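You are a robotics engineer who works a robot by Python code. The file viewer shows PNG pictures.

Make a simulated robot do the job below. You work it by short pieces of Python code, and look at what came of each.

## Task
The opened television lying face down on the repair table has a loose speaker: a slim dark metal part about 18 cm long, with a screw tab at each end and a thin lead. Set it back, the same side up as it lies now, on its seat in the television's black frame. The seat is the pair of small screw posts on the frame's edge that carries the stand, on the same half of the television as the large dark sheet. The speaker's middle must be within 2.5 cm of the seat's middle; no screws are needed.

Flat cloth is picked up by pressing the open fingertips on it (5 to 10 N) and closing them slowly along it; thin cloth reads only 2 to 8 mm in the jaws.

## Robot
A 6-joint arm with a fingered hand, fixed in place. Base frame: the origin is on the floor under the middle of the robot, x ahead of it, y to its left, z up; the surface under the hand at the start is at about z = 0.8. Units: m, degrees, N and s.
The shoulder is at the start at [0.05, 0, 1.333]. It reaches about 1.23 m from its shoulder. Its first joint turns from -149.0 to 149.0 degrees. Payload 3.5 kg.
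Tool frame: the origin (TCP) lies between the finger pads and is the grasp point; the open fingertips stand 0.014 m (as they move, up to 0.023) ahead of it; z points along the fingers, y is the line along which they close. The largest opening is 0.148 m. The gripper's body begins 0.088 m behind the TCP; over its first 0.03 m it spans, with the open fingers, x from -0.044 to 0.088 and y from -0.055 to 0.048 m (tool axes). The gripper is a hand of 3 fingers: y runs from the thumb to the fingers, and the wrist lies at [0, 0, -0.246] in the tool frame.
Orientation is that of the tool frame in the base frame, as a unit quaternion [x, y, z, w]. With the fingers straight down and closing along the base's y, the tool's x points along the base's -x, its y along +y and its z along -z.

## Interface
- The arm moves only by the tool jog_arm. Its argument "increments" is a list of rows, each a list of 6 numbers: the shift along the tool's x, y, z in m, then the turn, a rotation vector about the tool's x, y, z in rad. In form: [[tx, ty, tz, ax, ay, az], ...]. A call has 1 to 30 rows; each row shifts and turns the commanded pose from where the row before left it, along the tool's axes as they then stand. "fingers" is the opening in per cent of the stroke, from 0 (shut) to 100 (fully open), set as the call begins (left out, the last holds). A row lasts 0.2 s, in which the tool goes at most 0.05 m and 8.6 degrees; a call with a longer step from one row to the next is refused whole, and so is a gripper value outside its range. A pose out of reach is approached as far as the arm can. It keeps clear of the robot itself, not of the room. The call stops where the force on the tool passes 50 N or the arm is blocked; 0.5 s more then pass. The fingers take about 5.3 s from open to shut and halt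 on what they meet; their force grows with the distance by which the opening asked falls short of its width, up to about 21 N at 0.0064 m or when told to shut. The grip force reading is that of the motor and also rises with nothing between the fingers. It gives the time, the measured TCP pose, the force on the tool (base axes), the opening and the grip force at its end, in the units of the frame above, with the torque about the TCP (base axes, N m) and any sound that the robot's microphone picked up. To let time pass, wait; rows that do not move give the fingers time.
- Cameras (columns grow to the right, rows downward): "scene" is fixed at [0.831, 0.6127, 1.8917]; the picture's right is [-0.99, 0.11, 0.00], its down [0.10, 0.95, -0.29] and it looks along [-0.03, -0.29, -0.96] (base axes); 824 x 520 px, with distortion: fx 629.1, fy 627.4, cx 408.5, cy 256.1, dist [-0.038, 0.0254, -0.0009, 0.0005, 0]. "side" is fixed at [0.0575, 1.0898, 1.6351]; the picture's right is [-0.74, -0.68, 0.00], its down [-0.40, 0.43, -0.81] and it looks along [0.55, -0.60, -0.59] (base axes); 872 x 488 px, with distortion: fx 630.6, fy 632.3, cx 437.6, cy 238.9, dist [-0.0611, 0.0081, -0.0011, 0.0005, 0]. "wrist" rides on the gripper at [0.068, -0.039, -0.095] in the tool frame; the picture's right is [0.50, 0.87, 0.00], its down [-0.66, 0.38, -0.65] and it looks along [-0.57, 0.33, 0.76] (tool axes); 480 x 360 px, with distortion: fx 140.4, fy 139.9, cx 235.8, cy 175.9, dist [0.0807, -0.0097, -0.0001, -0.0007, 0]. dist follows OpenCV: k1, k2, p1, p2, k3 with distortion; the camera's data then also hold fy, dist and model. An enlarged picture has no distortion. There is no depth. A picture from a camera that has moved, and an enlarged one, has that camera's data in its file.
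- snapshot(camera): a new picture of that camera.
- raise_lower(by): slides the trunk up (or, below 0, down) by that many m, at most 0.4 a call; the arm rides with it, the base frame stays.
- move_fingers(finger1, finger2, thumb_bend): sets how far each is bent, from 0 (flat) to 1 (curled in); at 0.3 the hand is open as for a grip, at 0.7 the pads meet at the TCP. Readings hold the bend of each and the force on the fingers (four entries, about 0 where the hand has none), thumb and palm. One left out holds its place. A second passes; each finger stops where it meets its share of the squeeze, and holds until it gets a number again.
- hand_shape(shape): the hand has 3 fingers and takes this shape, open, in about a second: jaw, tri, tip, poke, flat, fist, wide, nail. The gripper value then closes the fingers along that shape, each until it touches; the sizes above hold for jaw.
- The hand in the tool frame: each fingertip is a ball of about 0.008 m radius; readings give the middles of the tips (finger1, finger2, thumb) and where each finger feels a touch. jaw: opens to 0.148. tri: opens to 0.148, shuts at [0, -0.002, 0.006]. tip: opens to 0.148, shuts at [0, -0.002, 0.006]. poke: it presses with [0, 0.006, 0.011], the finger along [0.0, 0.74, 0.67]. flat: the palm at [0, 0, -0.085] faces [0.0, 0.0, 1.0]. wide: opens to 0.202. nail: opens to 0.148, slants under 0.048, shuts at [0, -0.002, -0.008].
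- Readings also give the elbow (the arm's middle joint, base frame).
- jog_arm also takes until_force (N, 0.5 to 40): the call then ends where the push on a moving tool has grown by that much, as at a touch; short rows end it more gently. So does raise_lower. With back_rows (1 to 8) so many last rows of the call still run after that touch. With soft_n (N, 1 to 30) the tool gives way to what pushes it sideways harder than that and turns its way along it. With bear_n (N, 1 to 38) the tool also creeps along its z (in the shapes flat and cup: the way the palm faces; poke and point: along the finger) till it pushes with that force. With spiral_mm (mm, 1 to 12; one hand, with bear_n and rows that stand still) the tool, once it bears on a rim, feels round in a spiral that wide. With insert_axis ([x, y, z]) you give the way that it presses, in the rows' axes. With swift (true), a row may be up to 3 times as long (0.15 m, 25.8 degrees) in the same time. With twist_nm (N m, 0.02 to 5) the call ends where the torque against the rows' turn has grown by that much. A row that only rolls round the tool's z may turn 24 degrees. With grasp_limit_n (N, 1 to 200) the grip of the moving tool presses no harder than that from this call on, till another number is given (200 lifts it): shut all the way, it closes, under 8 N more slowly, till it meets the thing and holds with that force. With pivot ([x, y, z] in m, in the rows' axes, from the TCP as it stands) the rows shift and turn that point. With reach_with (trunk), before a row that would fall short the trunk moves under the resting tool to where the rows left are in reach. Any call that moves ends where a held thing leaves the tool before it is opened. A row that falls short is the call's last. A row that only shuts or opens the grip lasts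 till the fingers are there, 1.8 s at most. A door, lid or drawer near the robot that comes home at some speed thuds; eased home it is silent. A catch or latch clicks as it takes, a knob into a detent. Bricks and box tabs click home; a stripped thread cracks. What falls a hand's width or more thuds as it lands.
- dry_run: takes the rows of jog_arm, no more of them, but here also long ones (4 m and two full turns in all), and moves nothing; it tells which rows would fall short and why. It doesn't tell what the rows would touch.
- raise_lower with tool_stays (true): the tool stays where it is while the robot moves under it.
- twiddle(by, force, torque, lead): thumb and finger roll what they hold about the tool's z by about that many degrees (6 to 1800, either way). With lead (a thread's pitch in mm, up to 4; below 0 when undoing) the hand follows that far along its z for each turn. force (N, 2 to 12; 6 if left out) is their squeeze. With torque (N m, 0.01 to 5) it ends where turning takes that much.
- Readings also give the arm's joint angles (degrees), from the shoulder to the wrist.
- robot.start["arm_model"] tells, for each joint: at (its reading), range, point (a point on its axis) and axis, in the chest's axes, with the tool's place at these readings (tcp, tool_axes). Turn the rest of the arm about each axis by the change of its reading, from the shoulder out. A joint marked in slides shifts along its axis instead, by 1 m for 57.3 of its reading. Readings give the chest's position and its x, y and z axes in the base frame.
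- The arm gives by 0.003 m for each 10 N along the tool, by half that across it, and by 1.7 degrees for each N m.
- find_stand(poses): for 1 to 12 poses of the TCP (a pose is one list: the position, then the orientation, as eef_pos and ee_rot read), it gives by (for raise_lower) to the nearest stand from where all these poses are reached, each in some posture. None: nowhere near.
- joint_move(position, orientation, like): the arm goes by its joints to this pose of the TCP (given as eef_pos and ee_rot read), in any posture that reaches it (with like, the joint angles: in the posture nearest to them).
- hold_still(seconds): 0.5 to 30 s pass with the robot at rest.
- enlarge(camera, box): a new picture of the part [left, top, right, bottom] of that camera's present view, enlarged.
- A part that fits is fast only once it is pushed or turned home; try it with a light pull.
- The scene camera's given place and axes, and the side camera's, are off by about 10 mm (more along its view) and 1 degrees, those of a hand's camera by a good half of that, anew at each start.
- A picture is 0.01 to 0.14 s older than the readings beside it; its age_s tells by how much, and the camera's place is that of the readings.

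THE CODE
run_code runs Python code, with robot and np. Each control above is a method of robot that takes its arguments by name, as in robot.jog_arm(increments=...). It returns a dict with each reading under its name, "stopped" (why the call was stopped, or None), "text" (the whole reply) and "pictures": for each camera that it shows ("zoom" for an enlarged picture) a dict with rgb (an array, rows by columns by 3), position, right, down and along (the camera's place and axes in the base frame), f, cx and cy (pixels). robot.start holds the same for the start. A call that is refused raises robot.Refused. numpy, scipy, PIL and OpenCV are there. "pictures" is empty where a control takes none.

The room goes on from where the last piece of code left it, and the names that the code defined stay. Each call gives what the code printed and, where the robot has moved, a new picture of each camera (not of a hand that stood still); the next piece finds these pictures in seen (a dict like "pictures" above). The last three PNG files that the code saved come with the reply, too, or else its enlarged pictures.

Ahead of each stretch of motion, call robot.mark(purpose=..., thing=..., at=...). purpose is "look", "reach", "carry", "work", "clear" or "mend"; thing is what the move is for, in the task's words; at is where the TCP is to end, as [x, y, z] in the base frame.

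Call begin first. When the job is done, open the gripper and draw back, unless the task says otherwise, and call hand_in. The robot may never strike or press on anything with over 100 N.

Request:
begin()

```text
The code runs in /workdir/runs/start0.
time_s: 0.0
eef_pos: [0.6878, 0.26, 1.0875]
ee_rot: [0.001, 1.0, 0.0, 0.0]
force: [0.8, -0.3, -0.2]
wrist_torque: [0.02, 0.0, 0.01]
grip_width: 0.1479
finger_force: 0.0
shape: jaw
bend: [0.3, 0.3, 0.3]
finger forces: [0.0, 0.0, 0.0, 0.0, 0.1, 0.0]
fingertips: [[0.071, 0.0402, 0.0056], [-0.0709, 0.0409, 0.0055], [0.0006, -0.0818, 0.006]]
joint angles: [-22.2, 0.0, 7.0, 7.3, 0.0, -90.0, -67.8]
elbow: [0.5943, 0.2193, 1.3314]
trunk travel left (down, up): [-0.848, 0.122]
chest position: [-0.0, -0.0001, 1.3333]
chest axes: [[1.0, -0.0002, 0.0], [0.0002, 1.0, -0.0001], [0.0, 0.0001, 1.0]]
at 0 s; pictures: scene, wrist, side
```

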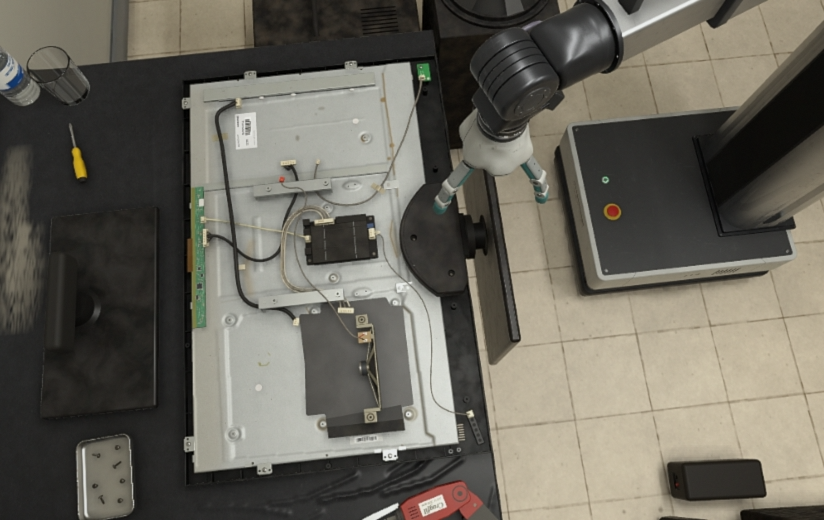

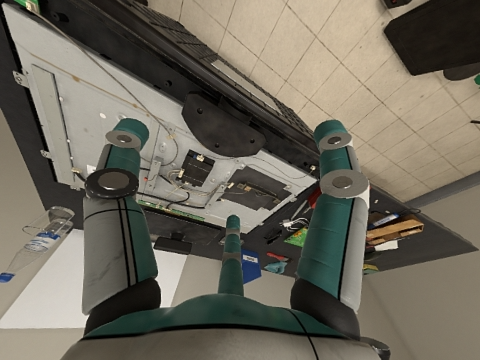

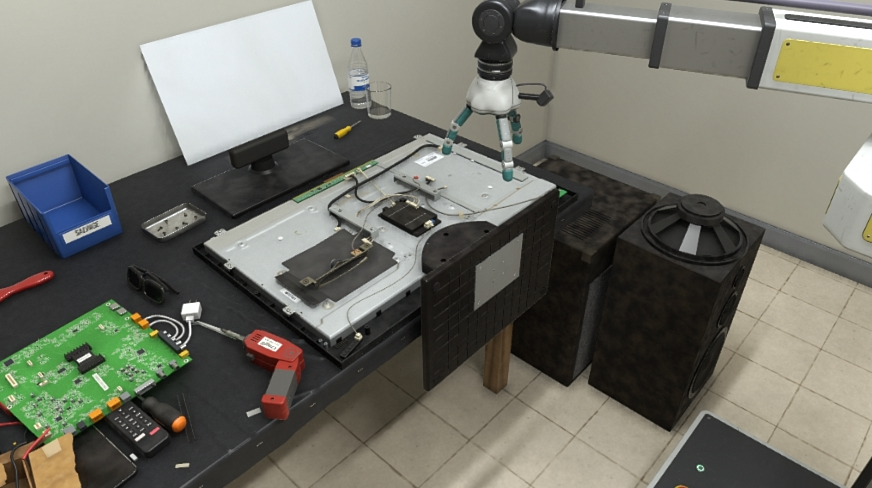

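```python
from PIL import Image
import cv2
def save(p,name):
    Image.fromarray(p['rgb']).save(name)
print(robot.start.keys())
print(robot.start['arm_model'])
z1=robot.enlarge(camera='scene',box=[320,295,440,440])['pictures']['zoom']
z2=robot.enlarge(camera='scene',box=[400,280,520,470])['pictures']['zoom']
z3=robot.enlarge(camera='side',box=[270,220,440,370])['pictures']['zoom']
for z in (z1,z2,z3): print({k:(v if k!='rgb' else v.shape) for k,v in z.items()})
save(z1,'z1.png');save(z2,'z2.png');save(z3,'z3.png')
```

```text
dict_keys(['stopped', 'text', 'time_s', 'eef_pos', 'ee_rot', 'force', 'wrist_torque', 'grip_width', 'finger_force', 'shape', 'bend', 'finger forces', 'fingertips', 'joint angles', 'elbow', 'trunk travel left (down, up)', 'chest position', 'chest axes', 'pictures', 'arm_model'])
{'at': [-22.17, 0.0, 6.96, 7.3, -0.02, -89.99, -67.81], 'range': [[-147.0, 147.0], [0.0, 0.0], [0.0, 16.0], [0.0, 16.0], [-164.0, 164.0], [-115.0, 115.0], [-172.0, 172.0]], 'point': [[0.05, -0.0001, -0.1099], [0.05, -0.0001, 0.0001], [0.4589, 0.1665, 0.0001], [0.5954, 0.2221, 0.0001], [0.5954, 0.2221, 0.0001], [0.688, 0.2599, 0.0001], [0.688, 0.2598, -0.0649]], 'axis': [[0.0, 0.0001, -1.0], [0.0, 0.0, 0.0], [0.9261, 0.3774, 0.0001], [0.9261, 0.3774, 0.0001], [0.9261, 0.3774, 0.0001], [0.3774, -0.9261, 0.0003], [0.0004, -0.0002, -1.0]], 'slides': [False, False, True, True, False, False, False], 'tcp': [0.6881, 0.2598, -0.2456], 'tool_axes': [[-1.0, 0.0003, -0.0004], [0.0003, 1.0, -0.0002], [0.0004, -0.0002, -1.0]]}
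{'position': array([0.831 , 0.6127, 1.8917]), 'right': array([-0.994 ,  0.1097,  0.    ]), 'down': array([ 0.1049,  0.9507, -0.2918]), 'along': array([-0.032 , -0.2901, -0.9565]), 'f': 2225.1, 'cx': 513.3, 'cy': -138.2, 'age_s': 0.029, 'rgb': (517, 824, 3)}
{'position': array([0.831 , 0.6127, 1.8917]), 'right': array([-0.994 ,  0.1097,  0.    ]), 'down': array([ 0.1049,  0.9507, -0.2918]), 'along': array([-0.032 , -0.2901, -0.9565]), 'f': 1697.1, 'cx': 272.3, 'cy': -64.8, 'age_s': 0.029, 'rgb': (517, 824, 3)}
{'position': array([0.0575, 1.0898, 1.6351]), 'right': array([-0.7373, -0.6755,  0.    ]), 'down': array([-0.3965,  0.4328, -0.8096]), 'along': array([ 0.5469, -0.5969, -0.587 ]), 'f': 2038.9, 'cx': 705.1, 'cy': 60.8, 'age_s': 0.043, 'rgb': (487, 872, 3)}
at 0 s; pictures: z1.png, z2.png, z3.png
```

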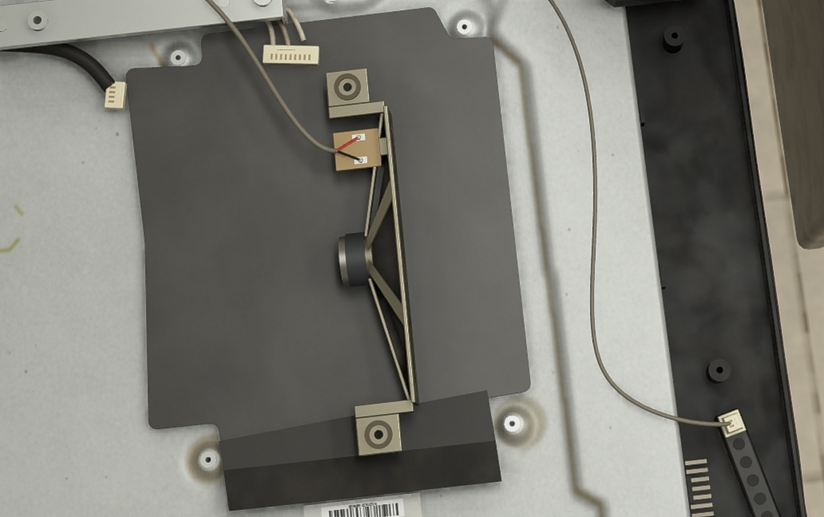

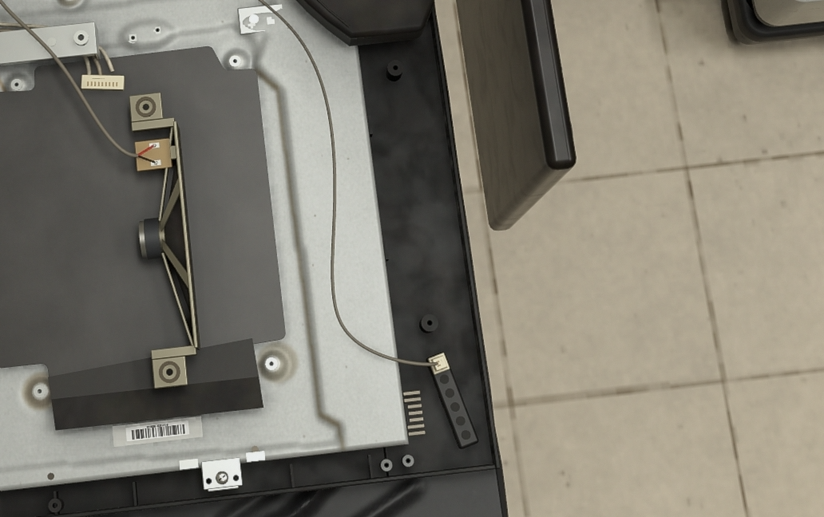

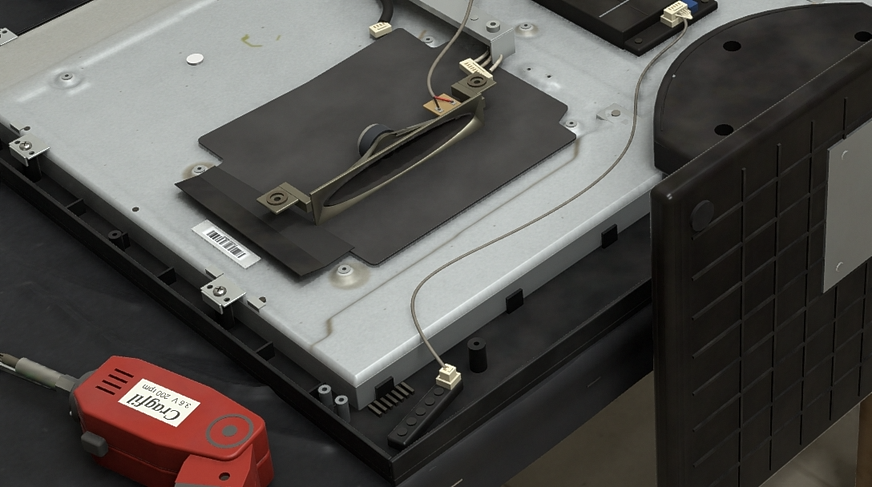

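```python
z4=robot.enlarge(camera='scene',box=[335,310,405,430])['pictures']['zoom']
z5=robot.enlarge(camera='side',box=[290,230,390,300])['pictures']['zoom']
z6=robot.enlarge(camera='side',box=[320,280,440,365])['pictures']['zoom']
for z in (z4,z5,z6): print({k:(v if k!='rgb' else v.shape) for k,v in z.items()})
save(z4,'z1.png');save(z5,'z2.png');save(z6,'z3.png')
```

```text
{'position': array([0.831 , 0.6127, 1.8917]), 'right': array([-0.994 ,  0.1097,  0.    ]), 'down': array([ 0.1049,  0.9507, -0.2918]), 'along': array([-0.032 , -0.2901, -0.9565]), 'f': 2690.4, 'cx': 577.2, 'cy': -231.4, 'age_s': 0.029, 'rgb': (517, 824, 3)}
{'position': array([0.0575, 1.0898, 1.6351]), 'right': array([-0.7373, -0.6755,  0.    ]), 'down': array([-0.3965,  0.4328, -0.8096]), 'along': array([ 0.5469, -0.5969, -0.587 ]), 'f': 4380.6, 'cx': 1116.3, 'cy': 61.5, 'age_s': 0.043, 'rgb': (487, 872, 3)}
{'position': array([0.0575, 1.0898, 1.6351]), 'right': array([-0.7373, -0.6755,  0.    ]), 'down': array([-0.3965,  0.4328, -0.8096]), 'along': array([ 0.5469, -0.5969, -0.587 ]), 'f': 3595.4, 'cx': 766.2, 'cy': -233.6, 'age_s': 0.043, 'rgb': (487, 872, 3)}
at 0 s; pictures: z1.png, z2.png, z3.png
```

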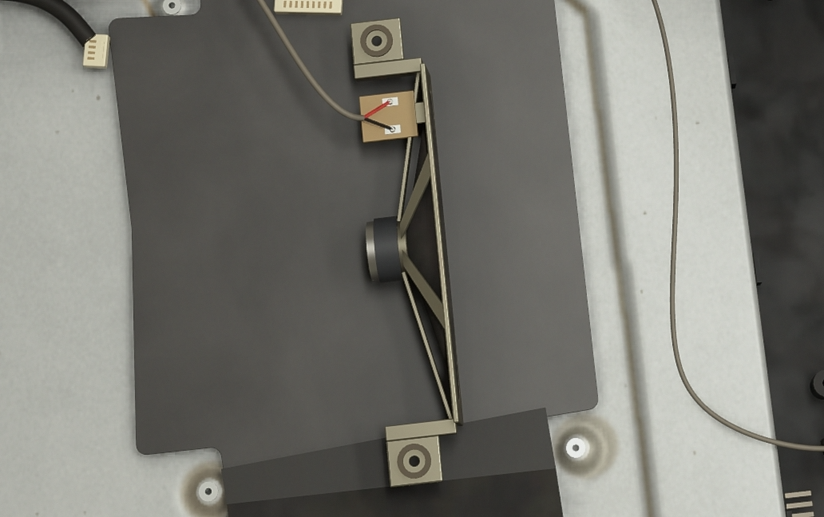

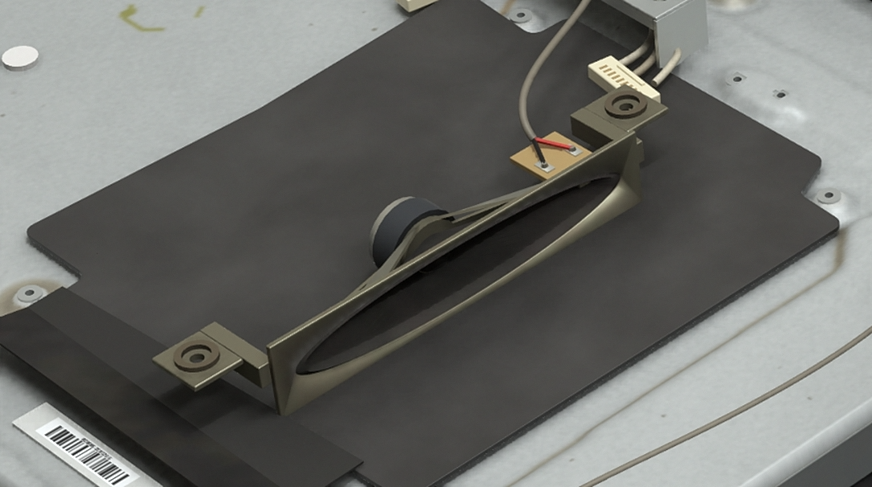

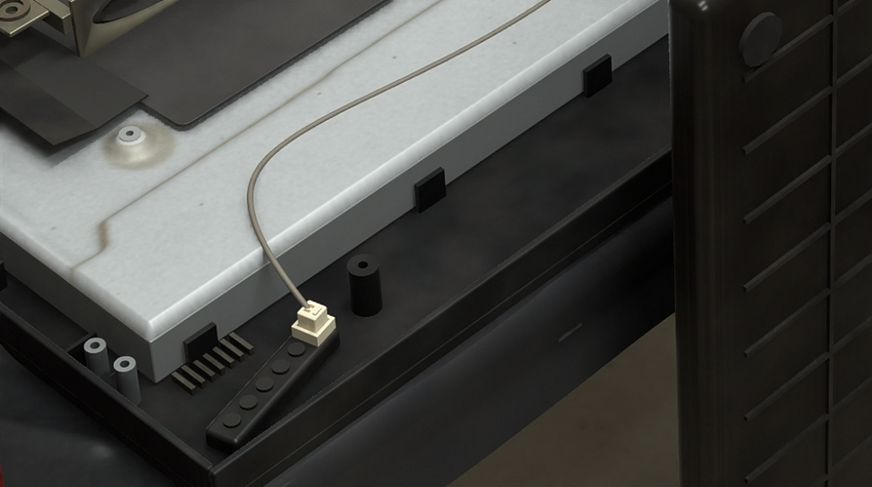

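```python
from scipy.spatial.transform import Rotation as Rot
np.set_printoptions(precision=4,suppress=True,linewidth=150)
def ray(p,u,v):
    if 'dist' in p:
        K=np.array([[p['f'],0,p['cx']],[0,p.get('fy',p['f']),p['cy']],[0,0,1]])
        x,y=cv2.undistortPoints(np.array([[[u,v]]],float),K,np.array(p['dist'],float))[0,0]
    else:
        x=(u-p['cx'])/p['f'];y=(v-p['cy'])/p['f']
    d=p['right']*x+p['down']*y+p['along']
    return np.array(p['position']),d/np.linalg.norm(d)
def tri(*rays):
    A=np.zeros((3,3));b=np.zeros(3)
    for o,d in rays:
        M=np.eye(3)-np.outer(d,d);A+=M;b+=M@o
    X=np.linalg.solve(A,b)
    return X,[np.linalg.norm(np.cross(X-o,d)) for o,d in rays]
def atz(r,z):
    o,d=r;return o+d*(z-o[2])/d[2]
print('tab far',tri(ray(z4,376.5,41),ray(z5,626,104)))
print('tab near',tri(ray(z4,414,461),ray(z5,197,357)))
print('plate top near',tri(ray(z4,456,422),ray(z5,270,345)))
print('plate top far',tri(ray(z4,423,65),ray(z5,634,132)))
print('post near',tri(ray(z1,719.5,370),ray(z6,363,264)))
print('boss',tri(ray(z1,512,423),ray(z6,130,133)))
print('boss2',tri(ray(z1,464.5,27),ray(z5,829,195)))
print('boss3',tri(ray(z4,208,491),ray(z5,29,293)))
print({k:(v if k!='rgb' else v.shape) for k,v in robot.start['pictures']['wrist'].items()})
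h1=robot.enlarge(camera='scene',box=[420,120,570,220])['pictures']['zoom']
h2=robot.enlarge(camera='side',box=[420,80,560,190])['pictures']['zoom']
h3=robot.enlarge(camera='wrist',box=[190,130,330,240])['pictures']['zoom']
for z in (h1,h2,h3): print({k:(v if k!='rgb' else v.shape) for k,v in z.items()})
save(h1,'z1.png');save(h2,'z2.png');save(h3,'z3.png')
```

```text
tab far (array([0.8883, 0.4001, 0.8442]), [np.float64(0.0023319096544300207), np.float64(0.002331909654429943)])
tab near (array([0.8886, 0.5621, 0.8437]), [np.float64(0.002693354595590364), np.float64(0.002693354595590465)])
plate top near (array([0.871 , 0.5497, 0.8503]), [np.float64(0.002331535318735764), np.float64(0.0023315353187357392)])
plate top far (array([0.8707, 0.4125, 0.8493]), [np.float64(0.0022356383667559696), np.float64(0.002235638366755972)])
post near (array([0.7274, 0.549 , 0.8189]), [np.float64(0.0025222572210052644), np.float64(0.0025222572210054127)])
boss (array([0.8273, 0.5628, 0.8244]), [np.float64(0.0027583577620333773), np.float64(0.002758357762033558)])
boss2 (array([0.8297, 0.3725, 0.8243]), [np.float64(0.0023238109076293718), np.float64(0.0023238109076293484)])
boss3 (array([0.9693, 0.5637, 0.8237]), [np.float64(0.0029469658167676047), np.float64(0.0029469658167674486)])
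{'position': array([0.6196, 0.2201, 1.1809]), 'right': array([-0.4993,  0.8665, -0.0005]), 'down': array([0.6555, 0.3781, 0.6537]), 'along': array([ 0.5666,  0.3261, -0.7567]), 'f': 140.4, 'cx': 235.8, 'cy': 175.9, 'fy': 139.9, 'dist': array([ 0.0807, -0.0097, -0.0001, -0.0007,  0.    ]), 'model': 'radial', 'age_s': 0.048, 'rgb': (360, 480, 3)}
{'position': array([0.831 , 0.6127, 1.8917]), 'right': array([-0.994 ,  0.1097,  0.    ]), 'down': array([ 0.1049,  0.9507, -0.2918]), 'along': array([-0.032 , -0.2901, -0.9565]), 'f': 3232.8, 'cx': -33.9, 'cy': 703.3, 'age_s': 0.029, 'rgb': (517, 824, 3)}
{'position': array([0.0575, 1.0898, 1.6351]), 'right': array([-0.7373, -0.6755,  0.    ]), 'down': array([-0.3965,  0.4328, -0.8096]), 'along': array([ 0.5469, -0.5969, -0.587 ]), 'f': 2782.7, 'cx': 203.2, 'cy': 702.6, 'age_s': 0.043, 'rgb': (487, 872, 3)}
{'position': array([0.6196, 0.2201, 1.1809]), 'right': array([-0.4993,  0.8665, -0.0005]), 'down': array([0.6555, 0.3781, 0.6537]), 'along': array([ 0.5666,  0.3261, -0.7567]), 'f': 462.6, 'cx': 164.1, 'cy': 150.1, 'age_s': 0.048, 'rgb': (358, 480, 3)}
at 0 s; pictures: z1.png, z2.png, z3.png
```

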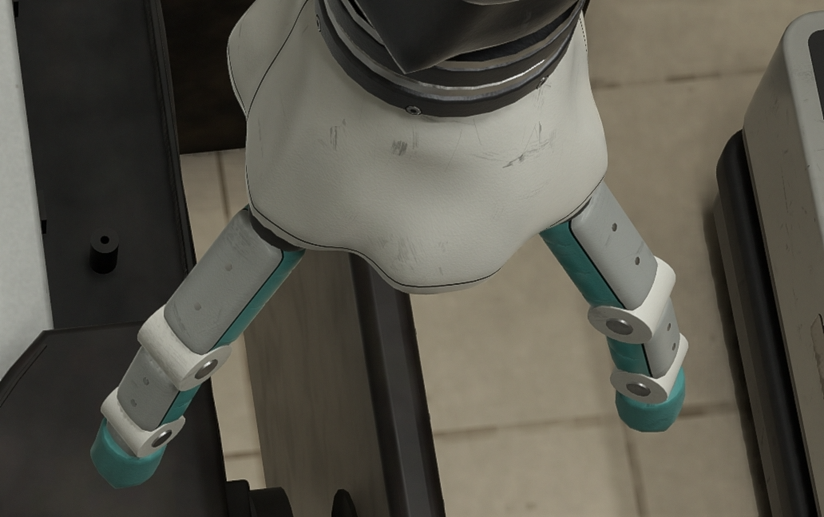

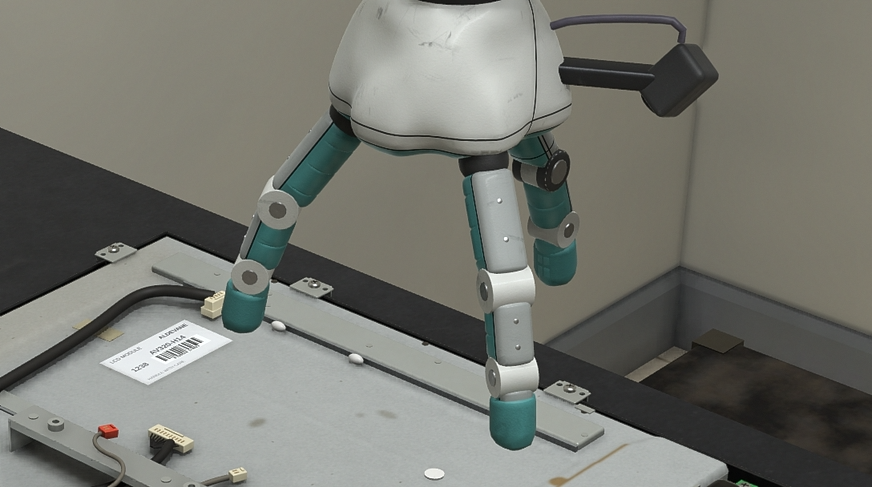

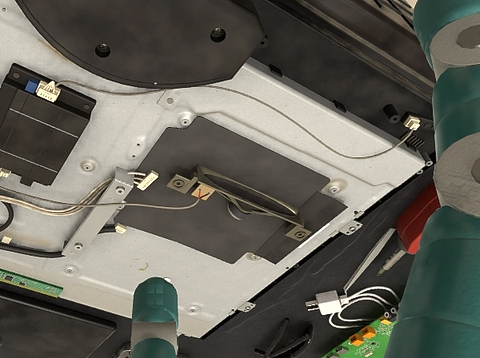

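```python
def proj(p,X):
    X=np.atleast_2d(X)-p['position']
    c=np.stack([X@p['right'],X@p['down'],X@p['along']],1)
    if 'dist' in p:
        K=np.array([[p['f'],0,p['cx']],[0,p.get('fy',p['f']),p['cy']],[0,0,1]])
        return cv2.projectPoints(c,np.zeros(3),np.zeros(3),K,np.array(p['dist'],float))[0][:,0]
    return np.stack([c[:,0]/c[:,2]*p['f']+p['cx'],c[:,1]/c[:,2]*p['f']+p['cy']],1)
s=robot.start
R0=Rot.from_quat(s['ee_rot']);P0=np.array(s['eef_pos'])
tips0=R0.apply(np.array(s['fingertips']))+P0
print(tips0)
for h in (h1,h2,h3,s['pictures']['wrist']): print(proj(h,tips0))
def ov(p,pts,name,r=0.008,sc=1):
    im=np.ascontiguousarray(p['rgb']).copy()
    if sc!=1: im=cv2.resize(im,None,fx=sc,fy=sc,interpolation=cv2.INTER_CUBIC)
    for X,uv in zip(pts,proj(p,pts)):
        rr=r*p['f']/((X-p['position'])@p['along'])*sc
        c=tuple(int(round(((a+0.5)*sc-0.5)*16)) for a in uv)
        cv2.circle(im,c,int(abs(rr)*16),(255,0,0),1,cv2.LINE_AA,4)
    Image.fromarray(im).save(name)
ov(h1,tips0,'z1.png');ov(h2,tips0,'z2.png');ov(s['pictures']['wrist'],tips0,'z3.png',sc=2)
```

```text
[[0.6169 0.3003 1.0819]
 [0.7588 0.3008 1.082 ]
 [0.687  0.1782 1.0815]]
[[628.0853 395.1591]
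 [106.1236 450.3205]
 [306.7796  18.7542]]
[[508.3897 410.6599]
 [240.8228 297.2568]
 [550.9319 253.2076]]
[[ 493.773   -17.9477]
 [ 165.247   296.7938]
 [-160.1506  -19.685 ]]
[[340.47   122.6946]
 [236.141  220.6146]
 [132.6265 122.0917]]
at 0 s; pictures: z1.png, z2.png, z3.png
```

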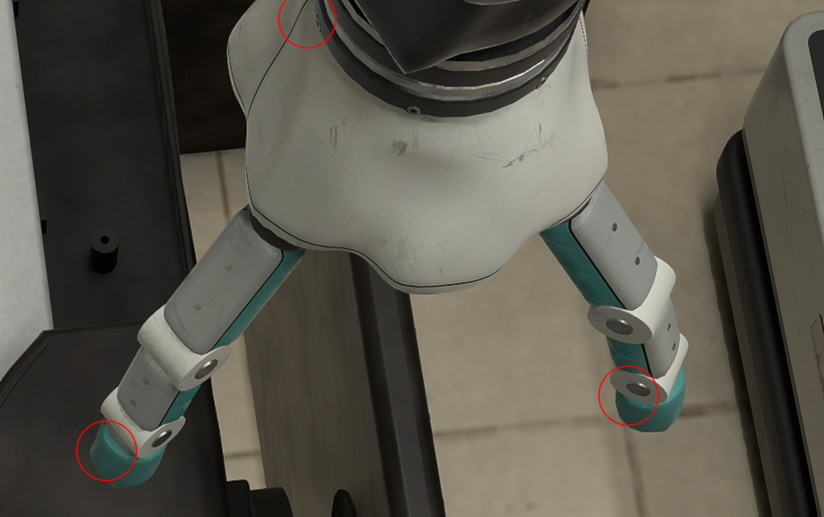

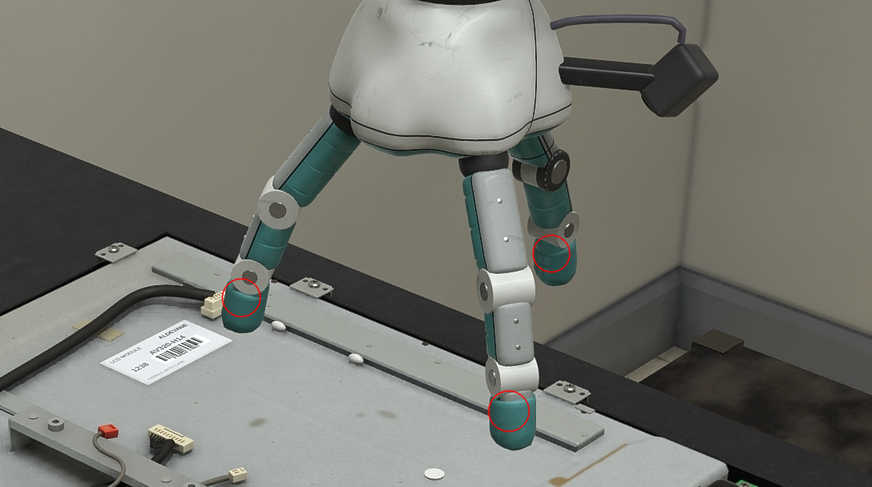

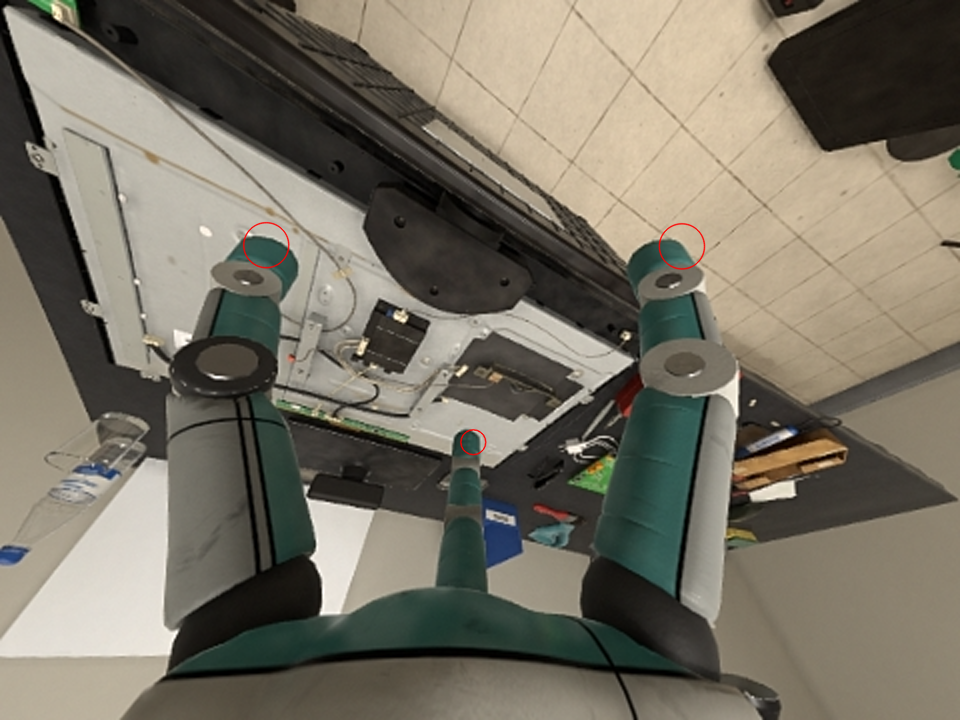

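```python
s1=robot.enlarge(camera='scene',box=[390,230,540,380])['pictures']['zoom']
s2=robot.enlarge(camera='side',box=[400,170,580,400])['pictures']['zoom']
s3=robot.enlarge(camera='wrist',box=[220,100,330,200])['pictures']['zoom']
def saveg(p,name,g=0.6):
    Image.fromarray((255*(p['rgb']/255.)**g).astype(np.uint8)).save(name)
saveg(s1,'z1.png');saveg(s2,'z2.png');
Image.fromarray(cv2.resize((255*(s3['rgb']/255.)**0.6).astype(np.uint8),None,fx=2,fy=2,interpolation=cv2.INTER_CUBIC)).save('z3.png')
```

```text
at 0 s; pictures: z1.png, z2.png, z3.png
```

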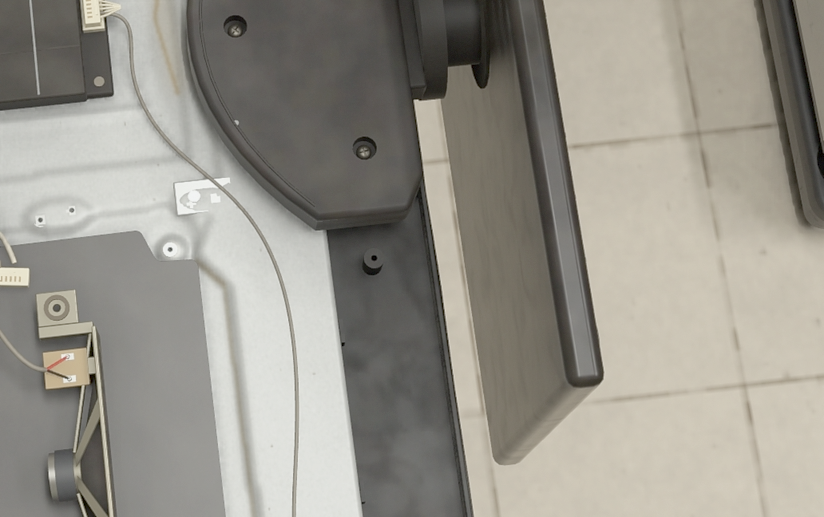

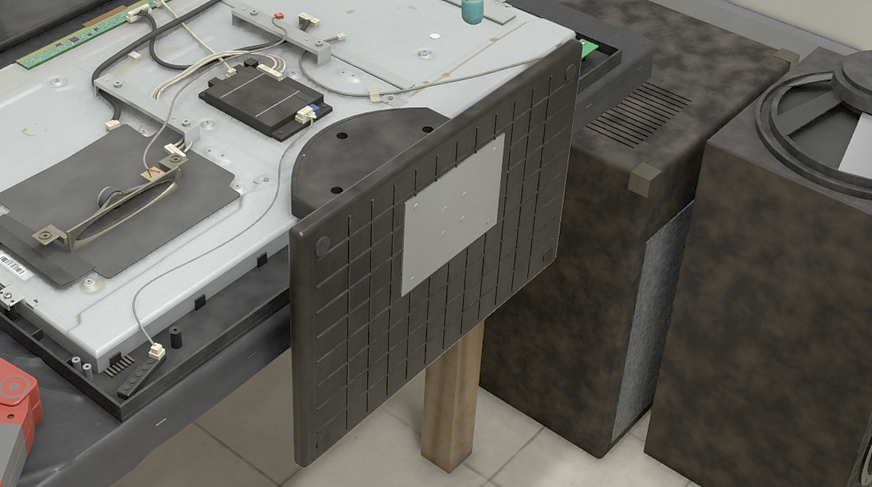

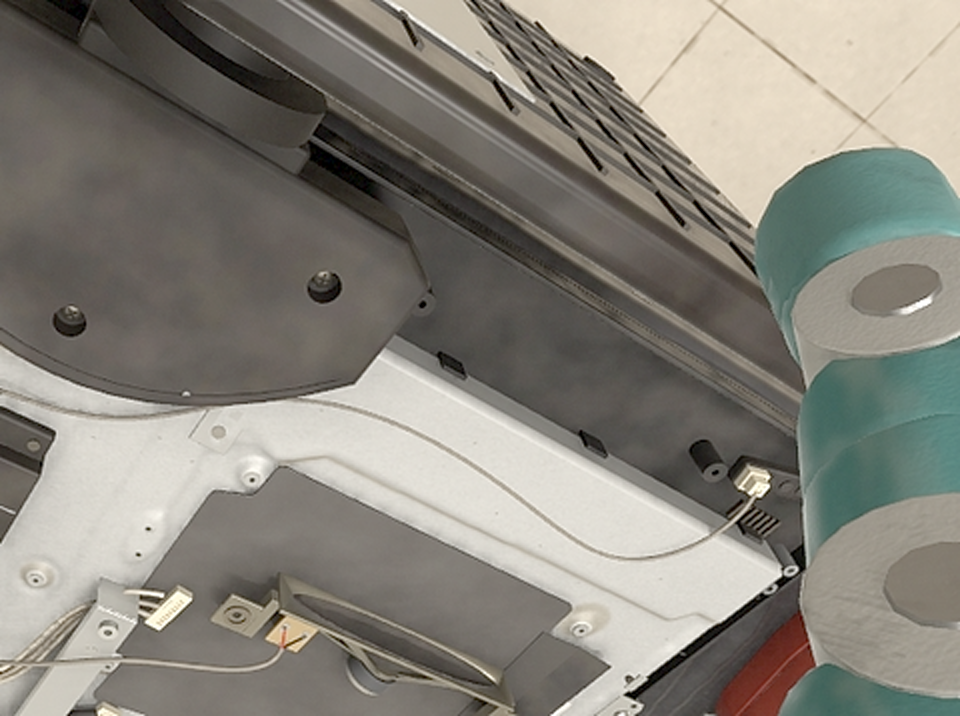

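```python
from scipy.optimize import least_squares
w0=robot.start['pictures']['wrist']
def half(u,v): return ((u+.5)/2-.5,(v+.5)/2-.5)
# obs: (name, cam, pic, u, v, sigma_px, toolR)
obs=[]
def add(n,cam,p,u,v,sg=1.5,Rt=None): obs.append((n,cam,p,u,v,sg,Rt))
known={'f1_0':tips0[0],'f2_0':tips0[1],'th_0':tips0[2]}
add('f1_0','scene',h1,648,402,4);add('f2_0','scene',h1,125,457,4)
add('f1_0','side',h2,513,429,3);add('f2_0','side',h2,243,314,3);add('th_0','side',h2,555,267,3)
add('f1_0','wrist',w0,*half(660,261),2,R0);add('th_0','wrist',w0,*half(270,258),2,R0);add('f2_0','wrist',w0,*half(468,442),1.5,R0)
add('tabF','scene',z4,376.5,41);add('tabF','side',z5,626,104);add('tabF','wrist',s3,*half(237,614),1,R0)
add('tabN','scene',z4,414,461);add('tabN','side',z5,197,357);add('tabN','wrist',h3,300,234,1,R0)
add('plN','scene',z4,456,422,3);add('plN','side',z5,270,345,3)
add('plF','scene',z4,423,65,3);add('plF','side',z5,634,132,3)
add('postN','scene',z1,719.5,370);add('postN','side',z6,363,264);add('postN','wrist',s3,*half(714,472),1,R0)
add('postF','scene',s1,374,258);add('postF','wrist',s3,*half(422,304),1,R0)
add('b1','scene',z1,512,423);add('b1','side',z6,130,133);add('b1','wrist',s3,*half(581,629),1,R0)
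add('b2','scene',z1,464.5,27);add('b2','side',z5,829,195);add('b2','wrist',s3,*half(251,479),1,R0)
add('b3','scene',z4,208,491);add('b3','side',z5,29,293);add('b3','wrist',h3,254,258,1.5,R0)
add('b4','scene',z1,177.5,58);add('b4','side',z5,522,15);add('b4','wrist',h3,106,231,3,R0)
add('n1','scene',s1,235,26,2);add('n1','side',s2,342,135,1);add('n1','wrist',s3,*half(69,321),1,R0)
add('n2','scene',s1,364,148,2);add('n2','side',s2,336,190,1);add('n2','wrist',s3,*half(324,287),1,R0)
add('ho1','scene',s1,40,220);add('ho1','side',z5,739,77);add('ho1','wrist',s3,*half(138,554),1,R0)
add('ho2','scene',s1,72,210);add('ho2','side',z5,782,93);add('ho2','wrist',s3,*half(148,529),1,R0)
add('gp1','scene',z2,408,461);add('gp1','side',z6,125,364);add('gp1','wrist',s3,*half(790,570),1,R0)
def corr(p,cam,par,Rt=None):
    i={'scene':0,'side':1,'wrist':2}[cam]*6
    dp=par[i:i+3];dr=par[i+3:i+6]
    if cam=='wrist': dp=Rt.apply(dp);dr=Rt.apply(dr)
    R=Rot.from_rotvec(dr);q=dict(p)
    q['position']=p['position']+dp
    for k in('right','down','along'): q[k]=R.apply(np.array(p[k]))
    return q
def solve():
    global PAR,PT
    names=sorted({o[0] for o in obs}-set(known))
    X0=[tri(*[ray(o[2],o[3],o[4]) for o in obs if o[0]==n])[0] for n in names]
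    sig=np.array(([.008]*3+[.012]*3)*2+[.005]*3+[.007]*3)
    def res(x):
        par=x[:18];pts=dict(zip(names,x[18:].reshape(-1,3)));pts.update(known)
        r=[par/sig]
        for n,cam,p,u,v,sg,Rt in obs:
            r.append((proj(corr(p,cam,par,Rt),pts[n])[0]-[u,v])/sg)
        zb=np.array([pts[k][2] for k in('b1','b2','b3','b4')])
        r.append((zb-zb.mean())/0.0005); r.append([(pts['postN'][2]-pts['postF'][2])/0.0005])
        return np.concatenate(r)
    so=least_squares(res,np.concatenate([np.zeros(18),np.ravel(X0)]),x_scale=0.01,loss='soft_l1')
    PAR=so.x[:18];PT=dict(zip(names,so.x[18:].reshape(-1,3)))
    cov=np.linalg.inv(so.jac.T@so.jac);sd=np.sqrt(np.diag(cov))[18:].reshape(-1,3)
    print(PAR.reshape(3,6),so.cost)
    for n,d in zip(names,sd): print(n,PT[n],d)
    r=so.fun[18:18+2*len(obs)].reshape(-1,2)
    for o,e in zip(obs,r):
        if np.abs(e).max()>1.5: print('res',o[0],o[1],e)
solve()
C=lambda p,cam,Rt=None: corr(p,cam,PAR,Rt)
print('foot top corner',tri(ray(C(s1,'scene'),586,378),ray(C(s2,'side'),300,230)))
print('foot bottom corner',tri(ray(C(s1,'scene'),506,462),ray(C(s2,'side'),301,465)))
```

```text
[[ 0.0002 -0.0046  0.0035  0.0034 -0.0068 -0.0012]
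 [ 0.0059 -0.0078 -0.0033 -0.0015 -0.0048  0.0003]
 [ 0.0067 -0.001  -0.0035  0.0008  0.0001 -0.0029]] 15.814015741214371
b1 [0.8333 0.5599 0.8311] [0.0021 0.0019 0.0025]
b2 [0.8356 0.3706 0.8311] [0.0017 0.0015 0.0024]
b3 [0.9749 0.5606 0.831 ] [0.0027 0.0022 0.0026]
b4 [0.9757 0.37   0.8309] [0.0025 0.0018 0.0025]
gp1 [0.7575 0.6253 0.8231] [0.0021 0.0022 0.0026]
ho1 [0.8988 0.3479 0.8319] [0.0021 0.0016 0.0025]
ho2 [0.8826 0.3448 0.8321] [0.0019 0.0015 0.0024]
n1 [0.7906 0.2657 0.8596] [0.0015 0.0013 0.0023]
n2 [0.7344 0.3365 0.8593] [0.0013 0.0012 0.0021]
plF [0.8762 0.4103 0.8562] [0.0021 0.0018 0.0027]
plN [0.8766 0.5466 0.8571] [0.0023 0.002  0.0027]
postF [0.7337 0.3852 0.8257] [0.0015 0.0014 0.0024]
postN [0.7338 0.5462 0.8256] [0.0018 0.0018 0.0024]
tabF [0.8938 0.3978 0.851 ] [0.0019 0.0015 0.0024]
tabN [0.8942 0.5591 0.8506] [0.0022 0.002  0.0025]
res b4 wrist [ 4.2596 -8.0753]
foot top corner (array([0.6556, 0.4711, 0.9344]), [np.float64(0.0017497943152686858), np.float64(0.0017497943152684713)])
foot bottom corner (array([0.6569, 0.4735, 0.6471]), [np.float64(0.0014482479333053774), np.float64(0.0014482479333053023)])
at 0 s; pictures: none, as the robot has not moved
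```

```python
obs[:]=[o for o in obs if not(o[0]=='b4' and o[1]=='wrist')]
solve()
def atx(r,x):
    o,d=r;return o+d*(x-o[0])/d[0]
def aty(r,y):
    o,d=r;return o+d*(y-o[1])/d[1]
sc=lambda p,u,v: ray(C(p,'scene'),u,v)
sd=lambda p,u,v: ray(C(p,'side'),u,v)
print('plate bottom near',atx(sd(z5,283,414),PT['plN'][0]),aty(sd(z5,283,414),PT['plN'][1]))
print('plate bottom far',atx(sd(z5,640,200),PT['plF'][0]),aty(sd(z5,640,200),PT['plF'][1]))
print('magnet back top', tri(sc(z4,368,248),sd(z5,392,202)))
for uv in[(366,250),(370,221),(375,280),(400,217),(405,278),(401,248),(440,245),(444,245)]: print(uv,atz(sc(z4,*uv),0.845))
print('post base',atx(sd(z6,367,305),PT['postN'][0]),aty(sd(z6,367,305),PT['postN'][1]))
print('chassis edge',atz(sc(s1,328,232),0.826),atz(sc(s1,361,505),0.826))
print('chassis corner',tri(sc(z2,408,442),sd(z6,150,335)))
print('rim corner',tri(sc(z2,497,467),sd(z6,213,473)))
print('rim',atz(sc(s1,438,300),0.82),atz(sc(s1,466,505),0.82))
print('foot',atz(sc(s1,566,375),0.935),atz(sc(s1,603,372),0.935),atz(sc(s1,508,0),0.935),atz(sc(s1,545,0),0.935))
print('neck edge',atz(sc(s1,318,216),0.859),atz(sc(s1,405,208),0.859))
l1=robot.enlarge(camera='scene',box=[250,150,400,350])['pictures']['zoom']
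l2=robot.enlarge(camera='side',box=[330,165,450,265])['pictures']['zoom']
l3=robot.enlarge(camera='side',box=[315,245,365,285])['pictures']['zoom']
saveg(l1,'z1.png',0.8);saveg(l2,'z2.png',0.8);saveg(l3,'z3.png',0.6)
```

```text
[[-0.     -0.0046  0.0033  0.0034 -0.0069 -0.0011]
 [ 0.0061 -0.0081 -0.0031 -0.0014 -0.0046  0.0004]
 [ 0.0068 -0.0009 -0.0036  0.0012 -0.0002 -0.0027]] 5.246674669542589
b1 [0.8333 0.5598 0.831 ] [0.0021 0.0019 0.0025]
b2 [0.8356 0.3705 0.831 ] [0.0017 0.0015 0.0024]
b3 [0.9749 0.5606 0.8309] [0.0027 0.0022 0.0026]
b4 [0.9756 0.37   0.8308] [0.0025 0.0018 0.0025]
gp1 [0.7576 0.6252 0.823 ] [0.0021 0.0022 0.0026]
ho1 [0.8989 0.3478 0.8318] [0.0021 0.0016 0.0025]
ho2 [0.8826 0.3447 0.832 ] [0.0019 0.0015 0.0024]
n1 [0.7906 0.2656 0.8595] [0.0015 0.0013 0.0023]
n2 [0.7345 0.3364 0.8592] [0.0013 0.0012 0.0021]
plF [0.8762 0.4102 0.8561] [0.0021 0.0018 0.0027]
plN [0.8766 0.5466 0.857 ] [0.0023 0.002  0.0027]
postF [0.7338 0.3851 0.8256] [0.0015 0.0014 0.0024]
postN [0.7338 0.5461 0.8256] [0.0018 0.0018 0.0024]
tabF [0.8938 0.3978 0.8509] [0.002  0.0015 0.0024]
tabN [0.8942 0.559  0.8505] [0.0022 0.002  0.0025]
plate bottom near [0.8766 0.5455 0.8312] [0.875  0.5466 0.8328]
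plate bottom far [0.8762 0.4101 0.8305] [0.876  0.4102 0.8307]
magnet back top (array([0.9044, 0.4788, 0.8544]), [np.float64(0.000693795327886797), np.float64(0.0006937953278867308)])
(366, 250) [0.9056 0.4777 0.845 ]
(370, 221) [0.903  0.4668 0.845 ]
(375, 280) [0.9031 0.4895 0.845 ]
(400, 217) [0.8913 0.4665 0.845 ]
(405, 278) [0.8915 0.49   0.845 ]
(401, 248) [0.892  0.4785 0.845 ]
(440, 245) [0.8769 0.479  0.845 ]
(444, 245) [0.8754 0.4792 0.845 ]
post base [0.7338 0.546  0.8071] [0.7337 0.5461 0.8073]
chassis edge [0.755  0.3691 0.826 ] [0.7561 0.5065 0.826 ]
chassis corner (array([0.7567, 0.6147, 0.8285]), [np.float64(0.0002922860164239477), np.float64(0.00029228601642402376)])
rim corner (array([0.7044, 0.6348, 0.8197]), [np.float64(9.233694632800496e-06), np.float64(9.23369463295741e-06)])
rim [0.7038 0.4089 0.82  ] [0.7044 0.5116 0.82  ]
foot [0.6654 0.4702 0.935 ] [0.6488 0.4707 0.935 ] [0.6647 0.2922 0.935 ] [0.6474 0.2941 0.935 ]
neck edge [0.7612 0.3679 0.859 ] [0.7181 0.3687 0.859 ]
at 0 s; pictures: z1.png, z2.png, z3.png
```

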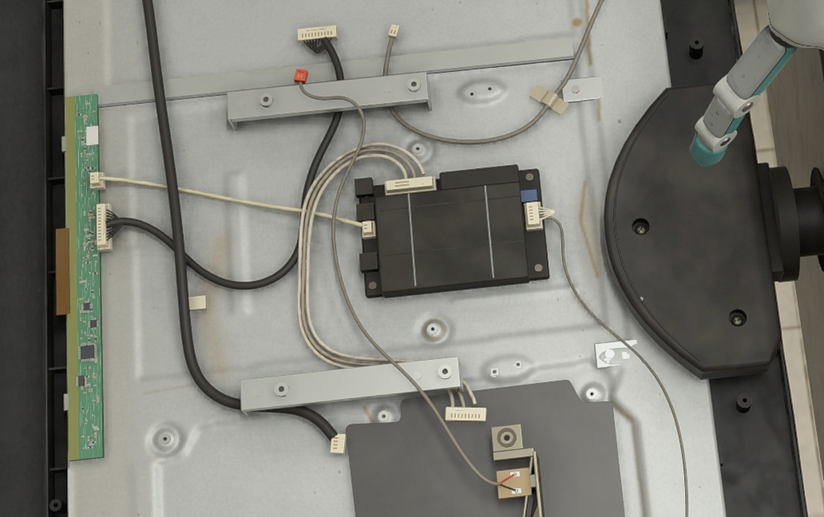

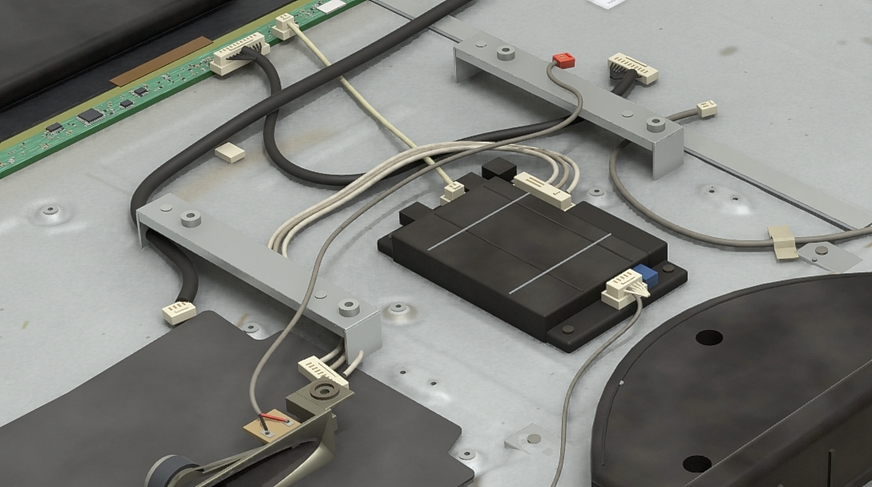

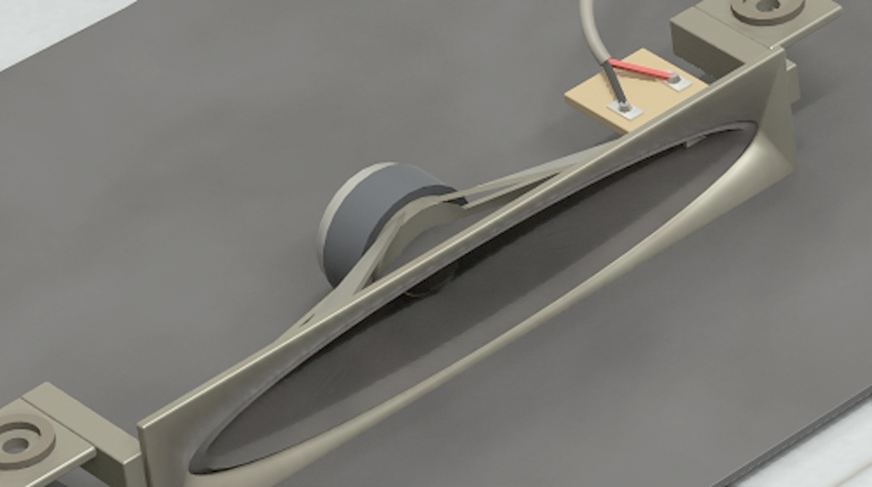

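```python
def rows_from(P,R,poses):
    rows=[]
    for p,r in poses:
        rows.append(list(R.inv().apply(p-P))+list((R.inv()*r).as_rotvec()))
        P,R=p,r
    return [[float(a) for a in r] for r in rows]
def bez(ctrl,t):
    c=[np.array(a,float) for a in ctrl]
    while len(c)>1: c=[(1-t)*a+t*b for a,b in zip(c[:-1],c[1:])]
    return c[0]
def path(P,R,ctrl,R1,n):
    ts=np.linspace(0,1,400);pts=np.array([bez([P]+ctrl,t) for t in ts])
    L=np.r_[0,np.cumsum(np.linalg.norm(np.diff(pts,axis=0),axis=1))]
    rv=(R.inv()*R1).as_rotvec();out=[]
    for i in range(1,n+1):
        u=i/n;e=u*u*(3-2*u)
        out.append((bez([P]+ctrl,np.interp(e*L[-1],L,ts)),R*Rot.from_rotvec(rv*e)))
    return out
Rv=Rot.from_matrix(np.array([[0,-1,0],[-1,0,0],[0,0,-1]],float).T)
Rg=Rot.from_euler('y',3,degrees=True)*Rv
print(Rg.as_matrix())
Pg=np.array([0.8828,0.4784,0.8555])
r=0.030
tl=np.array([[r*.866,r/2,.006],[-r*.866,r/2,.006],[0,-r,.006]])
print(Rg.apply(tl)+Pg)
Ph=Pg+np.array([0,0,0.04])
poses=path(P0,R0,[Ph+[0,0,0.14],Ph],Rg,17)
rows=rows_from(P0,R0,poses)
print(np.linalg.norm(np.array(rows)[:,:3],axis=1).max(),np.degrees(np.linalg.norm(np.array(rows)[:,3:],axis=1).max()))
Ps=Pg+[-0.164,-0.0128,-0.022]
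print(robot.dry_run(increments=rows_from(P0,R0,poses+[(Pg,Rg),(Ps+[0,0,.06],Rg),(Ps,Rg)]))['text'])
```

```text
[[ 0.     -0.9986 -0.0523]
 [-1.      0.      0.    ]
 [ 0.      0.0523 -0.9986]]
[[0.8675 0.4524 0.8503]
 [0.8675 0.5044 0.8503]
 [0.9124 0.4784 0.8479]]
0.033338485034603745 7.945569745832371
would fall short: row 3, 4, 5, 6, 7, 8, 9, 10, 11, 12, 13, 14, 15, 16, 17, 18, 19, 20 (row 3: the arm can't take that pose from this posture; short by 0.017 m and 4.0 degrees; no clear posture reaches the last pose from here; with reach_with the robot looks for a place from which the rows are in reach)
fingertips at the last pose, as now bent (base frame): [[0.677, 0.394, 0.83], [0.677, 0.536, 0.83], [0.8, 0.466, 0.823]]
at 0 s; pictures: scene, wrist, side
```

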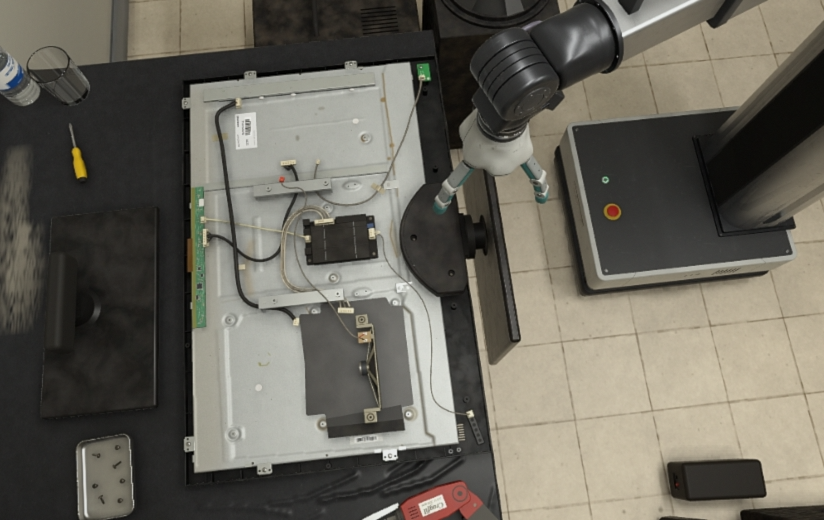

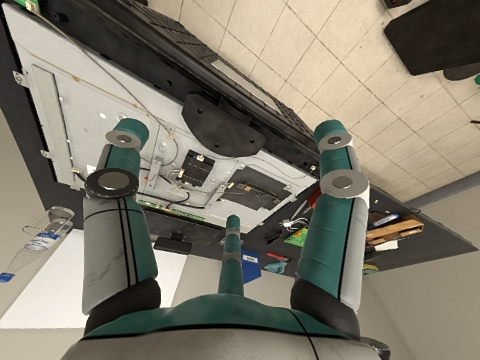

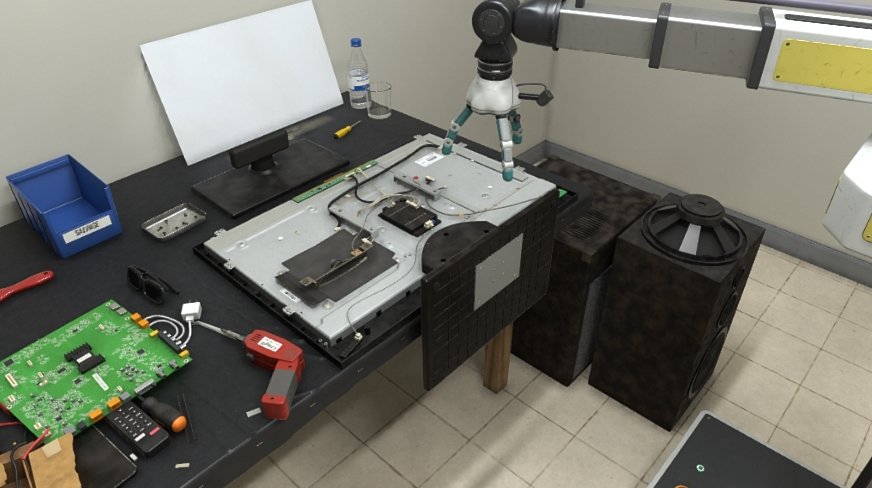

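```python
def dr(poses,P=None,R=None):
    t=robot.dry_run(increments=rows_from(P0 if P is None else P,R0 if R is None else R,poses))['text']
    return t.split('\n')[0]
print('down1',dr([(P0+[0,0,-.01],R0)]))
print('down3',dr([(P0+[0,0,-.03],R0)]))
print('down10',dr([(P0+[0,0,-.1],R0)]))
print('down23',dr([(P0+[0,0,-.23],R0)]))
print('xy',dr([(np.r_[Pg[:2],P0[2]],R0)]))
print('turn',dr([(P0,Rv)]))
print('turn lean',dr([(P0,Rg)]))
print('xy turn',dr([(np.r_[Pg[:2],P0[2]],Rg)]))
print(robot.find_stand(poses=[list(Pg)+list(Rg.as_quat())])['text'])
print(robot.find_stand(poses=[list(Ph)+list(Rg.as_quat())])['text'])
print(robot.find_stand(poses=[list(p)+list(Rg.as_quat()) for p in (Pg,Ps,Ph)])['text'])
print(np.array(rows)[:4])
```

```text
down1 would fall short: row 1 (row 1: the arm can't take that pose from this posture; short by 0.01 m and 0.0 degrees; no clear posture reaches the last pose from here; with reach_with the robot looks for a place from which the rows are in reach)
down3 would fall short: row 1 (row 1: the arm can't take that pose from this posture; short by 0.03 m and 0.0 degrees; no clear posture reaches the last pose from here; with reach_with the robot looks for a place from which the rows are in reach)
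down10 would fall short: row 1 (row 1: the arm can't take that pose from this posture; short by 0.099 m and 0.0 degrees; the last pose is in reach with the trunk moved by -0.1 m; with reach_with the robot looks for a place from which the rows are in reach)
down23 would fall short: row 1 (row 1: the arm can't take that pose from this posture; short by 0.229 m and 0.0 degrees; no clear posture reaches the last pose from here; with reach_with the robot looks for a place from which the rows are in reach)
xy every row is in reach
turn every row is in reach
turn lean every row is in reach
xy turn every row is in reach
by: None
by: None
by: None
[[-0.0025  0.0028  0.0007 -0.0004  0.0004 -0.0157]
 [-0.0071  0.0078  0.0019 -0.0012  0.0012 -0.0445]
 [-0.0116  0.0116  0.0032 -0.0018  0.0018 -0.0695]
 [-0.0161  0.0139  0.0046 -0.0024  0.0024 -0.0906]]
at 0 s; pictures: scene, wrist, side
```

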